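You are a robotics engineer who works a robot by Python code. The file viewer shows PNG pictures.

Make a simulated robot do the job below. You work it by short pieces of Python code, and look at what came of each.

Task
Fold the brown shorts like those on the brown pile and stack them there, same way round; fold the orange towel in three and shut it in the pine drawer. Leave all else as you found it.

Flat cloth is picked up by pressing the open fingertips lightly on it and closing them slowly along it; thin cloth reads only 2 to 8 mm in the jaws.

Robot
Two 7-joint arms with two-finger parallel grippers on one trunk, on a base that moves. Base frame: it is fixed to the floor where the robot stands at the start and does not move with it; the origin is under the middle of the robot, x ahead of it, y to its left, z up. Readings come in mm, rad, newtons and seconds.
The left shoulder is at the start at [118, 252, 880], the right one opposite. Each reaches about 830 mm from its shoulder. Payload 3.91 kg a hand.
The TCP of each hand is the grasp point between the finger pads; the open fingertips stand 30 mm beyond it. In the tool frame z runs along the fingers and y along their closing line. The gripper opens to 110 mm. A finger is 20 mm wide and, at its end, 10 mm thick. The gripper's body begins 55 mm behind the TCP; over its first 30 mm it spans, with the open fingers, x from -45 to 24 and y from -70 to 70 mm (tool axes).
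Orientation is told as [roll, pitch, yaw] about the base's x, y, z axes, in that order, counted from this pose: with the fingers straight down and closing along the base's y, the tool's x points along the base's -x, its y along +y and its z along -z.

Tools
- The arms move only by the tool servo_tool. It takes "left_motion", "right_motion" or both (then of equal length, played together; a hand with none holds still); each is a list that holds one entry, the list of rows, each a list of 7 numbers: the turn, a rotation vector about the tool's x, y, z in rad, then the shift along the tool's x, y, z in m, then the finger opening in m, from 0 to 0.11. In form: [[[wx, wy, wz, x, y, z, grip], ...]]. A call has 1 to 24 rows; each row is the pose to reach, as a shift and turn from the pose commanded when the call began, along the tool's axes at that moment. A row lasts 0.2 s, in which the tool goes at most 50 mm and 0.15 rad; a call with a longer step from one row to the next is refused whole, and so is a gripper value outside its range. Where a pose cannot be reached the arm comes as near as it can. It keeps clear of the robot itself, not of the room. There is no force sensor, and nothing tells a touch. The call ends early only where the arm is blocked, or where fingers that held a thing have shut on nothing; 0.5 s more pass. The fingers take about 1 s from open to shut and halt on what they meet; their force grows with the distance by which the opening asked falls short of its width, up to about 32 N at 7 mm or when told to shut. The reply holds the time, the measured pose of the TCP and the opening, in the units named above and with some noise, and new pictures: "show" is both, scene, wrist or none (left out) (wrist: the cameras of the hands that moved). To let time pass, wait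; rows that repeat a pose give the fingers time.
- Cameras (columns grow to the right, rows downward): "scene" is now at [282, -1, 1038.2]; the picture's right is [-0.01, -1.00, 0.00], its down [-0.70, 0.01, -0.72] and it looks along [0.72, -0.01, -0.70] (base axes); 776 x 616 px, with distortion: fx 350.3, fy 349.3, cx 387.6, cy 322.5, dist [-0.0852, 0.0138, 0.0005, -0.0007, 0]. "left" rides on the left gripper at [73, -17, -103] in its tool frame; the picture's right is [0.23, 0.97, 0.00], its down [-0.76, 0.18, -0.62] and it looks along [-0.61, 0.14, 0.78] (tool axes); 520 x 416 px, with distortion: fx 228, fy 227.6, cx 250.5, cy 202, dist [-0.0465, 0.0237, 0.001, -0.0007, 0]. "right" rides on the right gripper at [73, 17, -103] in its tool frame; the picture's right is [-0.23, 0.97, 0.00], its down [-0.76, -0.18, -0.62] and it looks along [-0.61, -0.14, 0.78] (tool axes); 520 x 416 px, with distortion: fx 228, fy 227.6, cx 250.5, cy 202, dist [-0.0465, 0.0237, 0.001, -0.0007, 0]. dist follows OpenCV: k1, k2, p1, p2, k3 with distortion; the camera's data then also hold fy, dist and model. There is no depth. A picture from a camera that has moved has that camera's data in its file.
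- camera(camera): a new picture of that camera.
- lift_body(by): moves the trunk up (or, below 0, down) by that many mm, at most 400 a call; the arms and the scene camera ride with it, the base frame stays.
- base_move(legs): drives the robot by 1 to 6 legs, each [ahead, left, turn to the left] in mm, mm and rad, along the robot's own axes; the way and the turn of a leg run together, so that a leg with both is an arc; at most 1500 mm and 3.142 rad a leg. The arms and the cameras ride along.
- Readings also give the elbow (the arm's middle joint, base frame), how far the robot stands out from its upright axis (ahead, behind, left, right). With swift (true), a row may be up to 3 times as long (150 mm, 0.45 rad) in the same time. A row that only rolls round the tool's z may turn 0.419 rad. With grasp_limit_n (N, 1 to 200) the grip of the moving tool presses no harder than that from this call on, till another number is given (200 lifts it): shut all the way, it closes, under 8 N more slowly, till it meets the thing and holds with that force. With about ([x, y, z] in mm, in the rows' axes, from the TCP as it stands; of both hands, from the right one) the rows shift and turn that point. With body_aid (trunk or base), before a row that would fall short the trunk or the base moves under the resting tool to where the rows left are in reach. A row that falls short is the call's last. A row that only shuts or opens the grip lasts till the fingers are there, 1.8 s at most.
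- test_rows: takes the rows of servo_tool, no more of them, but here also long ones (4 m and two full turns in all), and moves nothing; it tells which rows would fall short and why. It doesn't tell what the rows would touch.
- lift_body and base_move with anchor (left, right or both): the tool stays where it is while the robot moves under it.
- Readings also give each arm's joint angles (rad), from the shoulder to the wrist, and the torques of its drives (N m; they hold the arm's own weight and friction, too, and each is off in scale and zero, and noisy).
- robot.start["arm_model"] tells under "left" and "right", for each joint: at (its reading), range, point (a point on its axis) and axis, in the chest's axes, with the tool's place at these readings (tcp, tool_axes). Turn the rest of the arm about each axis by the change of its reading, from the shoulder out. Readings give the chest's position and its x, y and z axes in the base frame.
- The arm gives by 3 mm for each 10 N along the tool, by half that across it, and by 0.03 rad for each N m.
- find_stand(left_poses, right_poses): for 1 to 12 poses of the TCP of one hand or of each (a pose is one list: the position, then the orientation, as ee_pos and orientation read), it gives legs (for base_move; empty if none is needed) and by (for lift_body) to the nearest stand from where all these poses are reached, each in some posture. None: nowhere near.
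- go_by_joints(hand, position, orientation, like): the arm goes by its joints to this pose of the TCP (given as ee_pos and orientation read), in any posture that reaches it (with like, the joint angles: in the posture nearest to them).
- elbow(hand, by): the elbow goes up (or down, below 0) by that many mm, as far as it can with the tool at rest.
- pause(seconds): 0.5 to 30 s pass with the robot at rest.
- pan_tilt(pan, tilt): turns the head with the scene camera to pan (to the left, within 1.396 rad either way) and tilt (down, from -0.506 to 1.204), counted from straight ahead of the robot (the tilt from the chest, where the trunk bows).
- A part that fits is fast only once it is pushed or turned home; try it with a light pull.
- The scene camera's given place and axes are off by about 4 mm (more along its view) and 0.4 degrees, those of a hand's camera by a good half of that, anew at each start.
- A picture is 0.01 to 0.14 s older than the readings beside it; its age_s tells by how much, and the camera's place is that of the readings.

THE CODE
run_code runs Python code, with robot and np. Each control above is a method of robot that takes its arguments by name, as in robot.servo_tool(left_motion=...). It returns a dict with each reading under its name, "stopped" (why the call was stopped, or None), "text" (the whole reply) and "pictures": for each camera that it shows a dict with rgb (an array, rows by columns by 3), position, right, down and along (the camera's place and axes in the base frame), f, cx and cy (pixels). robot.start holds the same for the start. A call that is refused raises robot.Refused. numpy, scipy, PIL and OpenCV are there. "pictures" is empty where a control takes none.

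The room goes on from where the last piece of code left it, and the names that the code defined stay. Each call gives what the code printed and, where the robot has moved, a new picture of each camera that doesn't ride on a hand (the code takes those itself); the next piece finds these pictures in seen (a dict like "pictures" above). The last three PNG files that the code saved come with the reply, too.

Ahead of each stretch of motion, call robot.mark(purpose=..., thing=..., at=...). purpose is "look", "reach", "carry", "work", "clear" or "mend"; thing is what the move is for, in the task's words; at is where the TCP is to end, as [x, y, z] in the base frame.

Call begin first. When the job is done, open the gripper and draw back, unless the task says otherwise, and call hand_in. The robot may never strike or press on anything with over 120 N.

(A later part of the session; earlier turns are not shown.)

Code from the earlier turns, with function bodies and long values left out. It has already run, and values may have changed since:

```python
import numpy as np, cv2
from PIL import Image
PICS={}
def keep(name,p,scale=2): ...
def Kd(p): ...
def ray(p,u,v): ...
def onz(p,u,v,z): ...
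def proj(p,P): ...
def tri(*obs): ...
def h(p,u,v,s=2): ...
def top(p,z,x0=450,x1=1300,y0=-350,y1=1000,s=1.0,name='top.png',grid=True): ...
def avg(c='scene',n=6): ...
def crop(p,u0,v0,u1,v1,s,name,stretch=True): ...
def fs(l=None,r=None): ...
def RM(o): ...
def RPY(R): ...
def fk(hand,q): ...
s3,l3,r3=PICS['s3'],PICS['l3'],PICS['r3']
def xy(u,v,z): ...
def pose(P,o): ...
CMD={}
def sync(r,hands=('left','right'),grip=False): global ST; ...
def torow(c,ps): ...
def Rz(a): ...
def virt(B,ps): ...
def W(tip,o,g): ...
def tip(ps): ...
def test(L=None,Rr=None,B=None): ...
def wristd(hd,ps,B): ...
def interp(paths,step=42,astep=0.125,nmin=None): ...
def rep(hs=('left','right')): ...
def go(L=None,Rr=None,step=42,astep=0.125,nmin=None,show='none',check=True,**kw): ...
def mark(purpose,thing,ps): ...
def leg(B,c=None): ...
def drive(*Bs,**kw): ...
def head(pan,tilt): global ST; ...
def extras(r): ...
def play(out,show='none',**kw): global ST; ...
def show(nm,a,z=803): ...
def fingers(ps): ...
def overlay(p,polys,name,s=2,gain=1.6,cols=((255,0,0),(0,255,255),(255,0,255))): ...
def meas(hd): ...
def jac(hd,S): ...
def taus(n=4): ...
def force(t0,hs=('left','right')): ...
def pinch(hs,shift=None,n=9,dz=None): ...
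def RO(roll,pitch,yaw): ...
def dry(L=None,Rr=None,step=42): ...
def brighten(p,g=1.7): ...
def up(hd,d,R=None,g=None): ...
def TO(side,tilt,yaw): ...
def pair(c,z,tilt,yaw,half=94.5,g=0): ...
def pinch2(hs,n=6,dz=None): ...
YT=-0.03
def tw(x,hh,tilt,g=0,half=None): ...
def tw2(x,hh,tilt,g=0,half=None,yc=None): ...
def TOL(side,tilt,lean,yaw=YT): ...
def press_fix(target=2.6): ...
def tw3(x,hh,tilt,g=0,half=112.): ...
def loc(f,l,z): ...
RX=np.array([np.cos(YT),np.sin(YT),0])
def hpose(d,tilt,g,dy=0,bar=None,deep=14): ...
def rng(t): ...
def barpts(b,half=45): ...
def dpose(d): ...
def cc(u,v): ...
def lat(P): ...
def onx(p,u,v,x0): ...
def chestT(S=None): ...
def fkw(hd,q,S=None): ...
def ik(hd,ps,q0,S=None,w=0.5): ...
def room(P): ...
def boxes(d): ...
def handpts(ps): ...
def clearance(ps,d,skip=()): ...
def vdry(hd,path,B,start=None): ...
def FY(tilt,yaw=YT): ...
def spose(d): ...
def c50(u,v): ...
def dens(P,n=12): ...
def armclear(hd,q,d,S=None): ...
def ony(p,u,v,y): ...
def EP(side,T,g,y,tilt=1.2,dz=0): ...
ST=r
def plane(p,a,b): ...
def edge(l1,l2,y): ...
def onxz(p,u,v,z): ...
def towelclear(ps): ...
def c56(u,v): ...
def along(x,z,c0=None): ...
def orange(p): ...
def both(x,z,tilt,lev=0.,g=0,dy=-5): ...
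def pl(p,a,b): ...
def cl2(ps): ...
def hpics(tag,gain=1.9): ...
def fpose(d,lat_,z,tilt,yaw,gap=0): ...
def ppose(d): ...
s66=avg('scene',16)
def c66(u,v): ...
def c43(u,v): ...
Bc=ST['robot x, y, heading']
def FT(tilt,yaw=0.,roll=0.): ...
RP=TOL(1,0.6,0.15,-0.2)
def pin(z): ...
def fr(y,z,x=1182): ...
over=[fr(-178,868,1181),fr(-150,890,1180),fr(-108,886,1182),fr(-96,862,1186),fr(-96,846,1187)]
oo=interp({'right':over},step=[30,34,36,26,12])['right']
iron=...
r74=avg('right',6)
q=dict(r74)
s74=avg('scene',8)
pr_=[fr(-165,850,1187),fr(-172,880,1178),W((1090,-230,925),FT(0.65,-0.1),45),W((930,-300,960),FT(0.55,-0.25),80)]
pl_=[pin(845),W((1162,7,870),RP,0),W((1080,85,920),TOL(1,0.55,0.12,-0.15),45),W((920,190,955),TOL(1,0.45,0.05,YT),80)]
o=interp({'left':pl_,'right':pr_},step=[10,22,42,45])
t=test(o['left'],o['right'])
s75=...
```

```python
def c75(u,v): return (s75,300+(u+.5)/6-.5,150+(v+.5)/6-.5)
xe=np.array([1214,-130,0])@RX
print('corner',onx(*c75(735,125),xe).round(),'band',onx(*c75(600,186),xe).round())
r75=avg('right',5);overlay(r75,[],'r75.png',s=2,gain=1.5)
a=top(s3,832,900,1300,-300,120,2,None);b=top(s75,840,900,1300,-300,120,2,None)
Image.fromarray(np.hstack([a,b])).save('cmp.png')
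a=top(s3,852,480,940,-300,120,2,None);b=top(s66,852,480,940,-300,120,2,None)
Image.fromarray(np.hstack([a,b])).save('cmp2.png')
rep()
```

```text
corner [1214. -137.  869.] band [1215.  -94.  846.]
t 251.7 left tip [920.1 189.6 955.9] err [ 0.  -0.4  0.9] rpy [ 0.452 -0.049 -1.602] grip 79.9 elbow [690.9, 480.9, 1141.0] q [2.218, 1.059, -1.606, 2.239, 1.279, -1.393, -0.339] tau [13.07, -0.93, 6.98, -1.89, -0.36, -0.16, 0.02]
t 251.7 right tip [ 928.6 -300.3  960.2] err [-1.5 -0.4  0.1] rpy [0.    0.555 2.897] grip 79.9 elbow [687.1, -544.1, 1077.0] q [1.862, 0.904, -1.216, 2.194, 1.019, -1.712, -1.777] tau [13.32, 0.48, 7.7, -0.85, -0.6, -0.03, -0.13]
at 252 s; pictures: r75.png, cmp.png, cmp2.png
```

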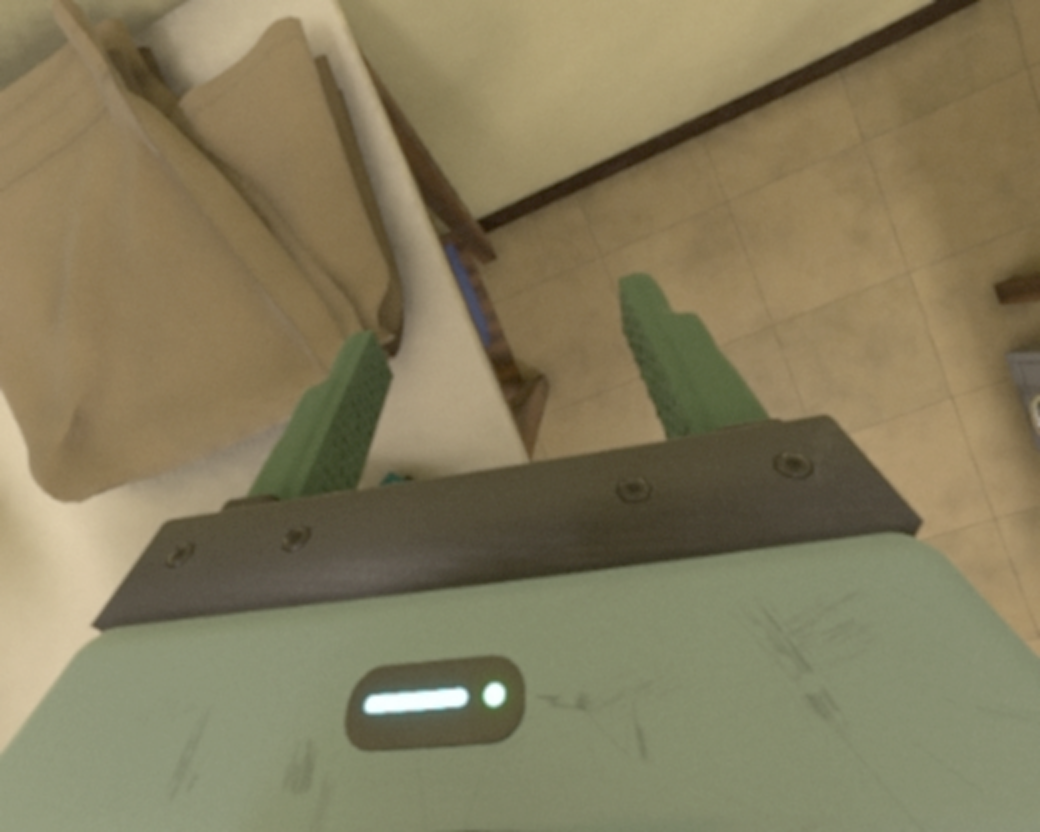

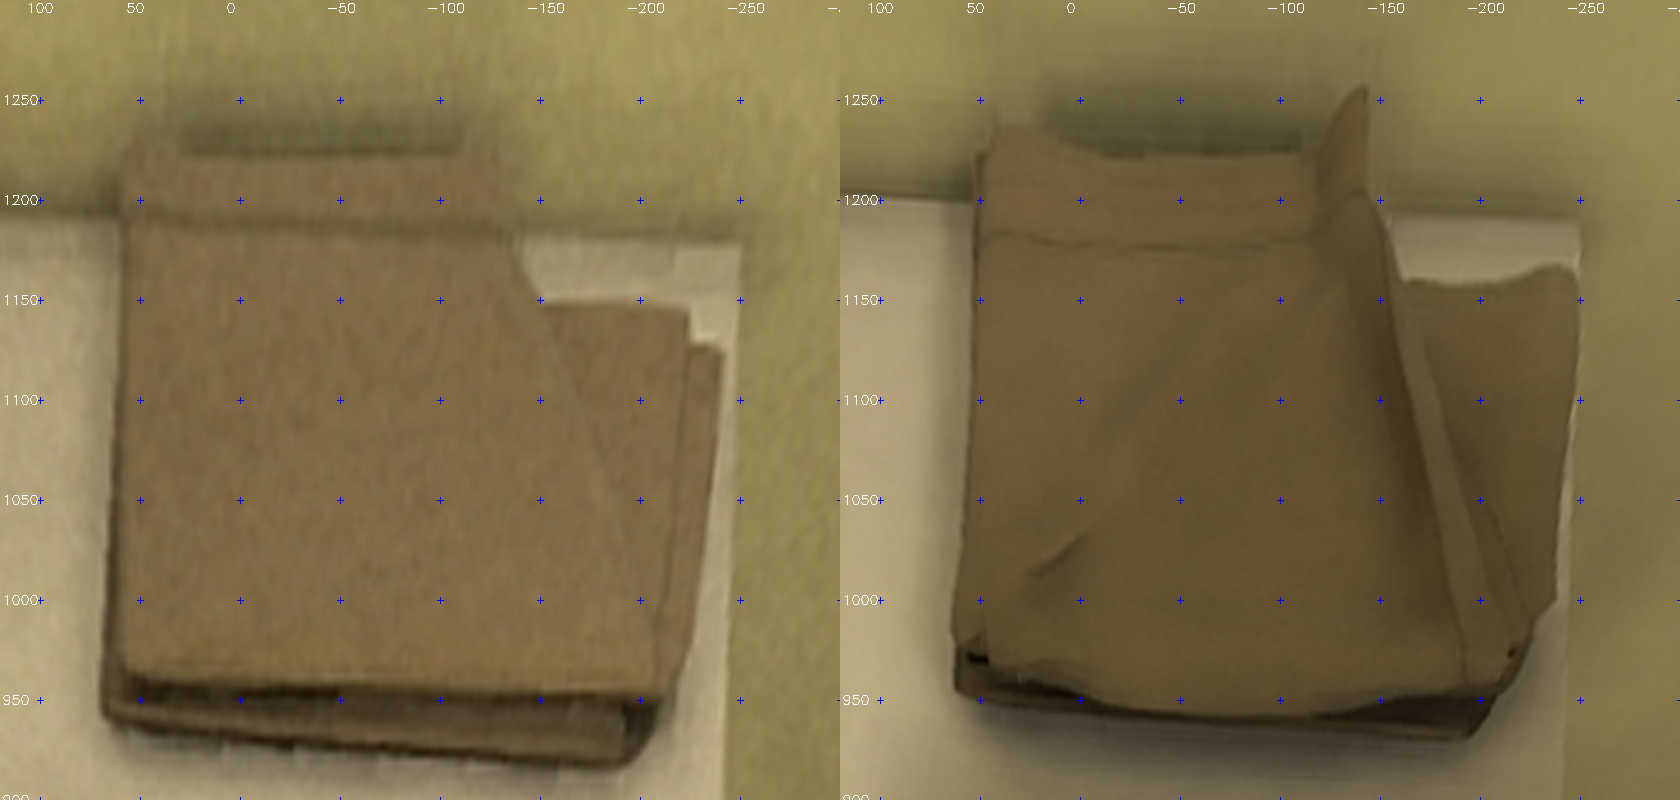

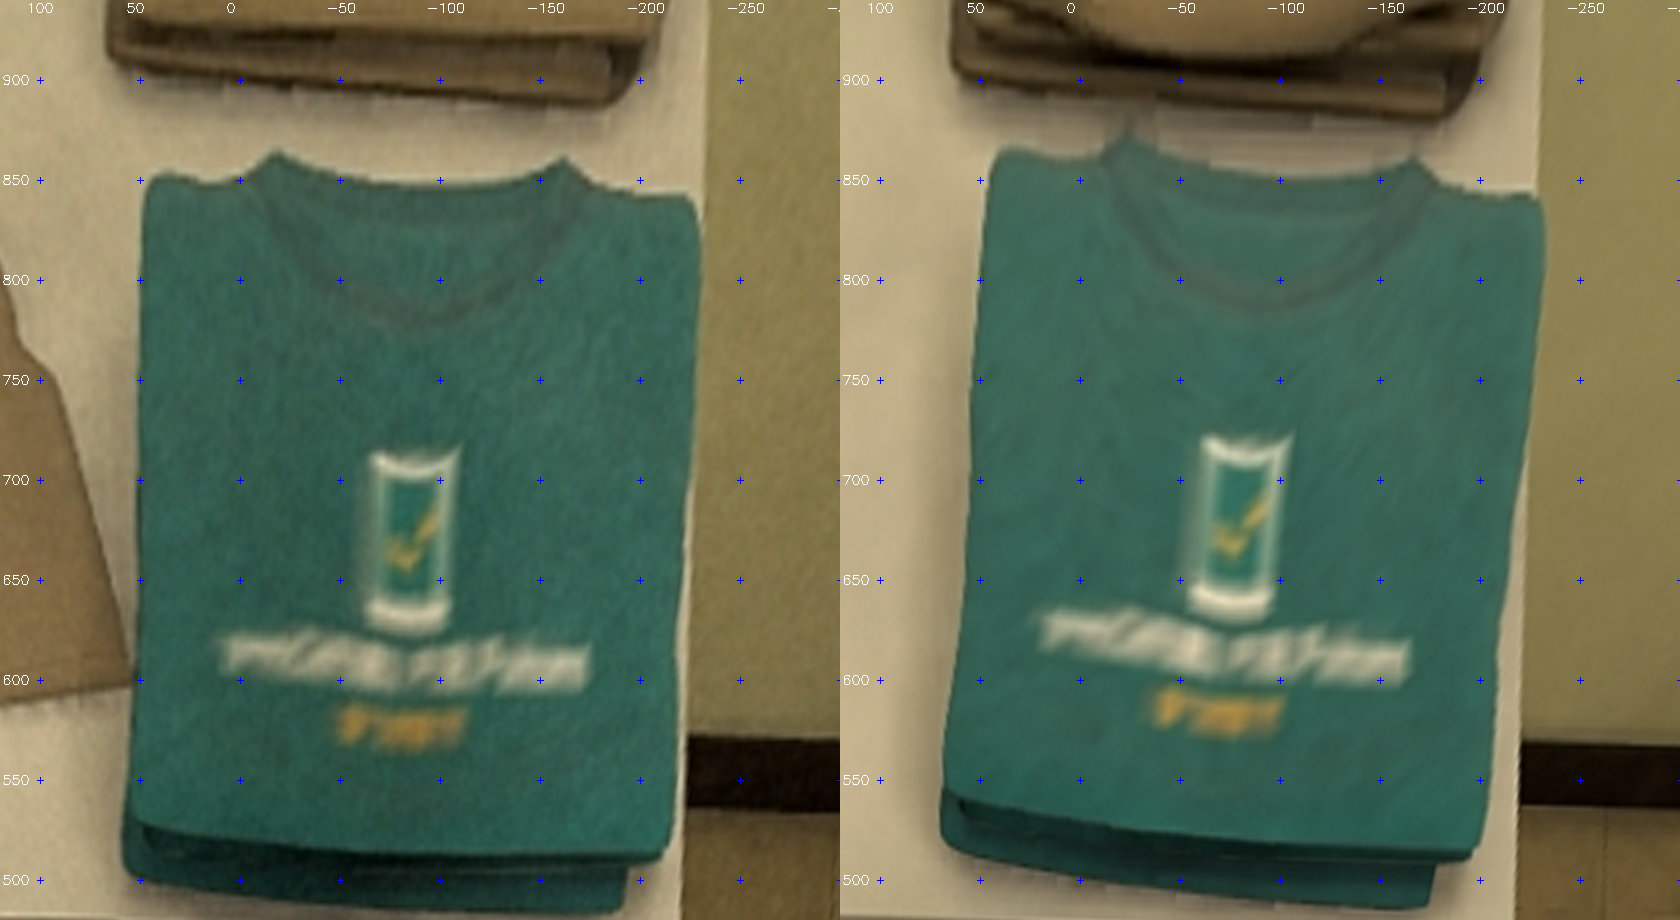

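Request:
hand_in()

```text
Handed in.
```

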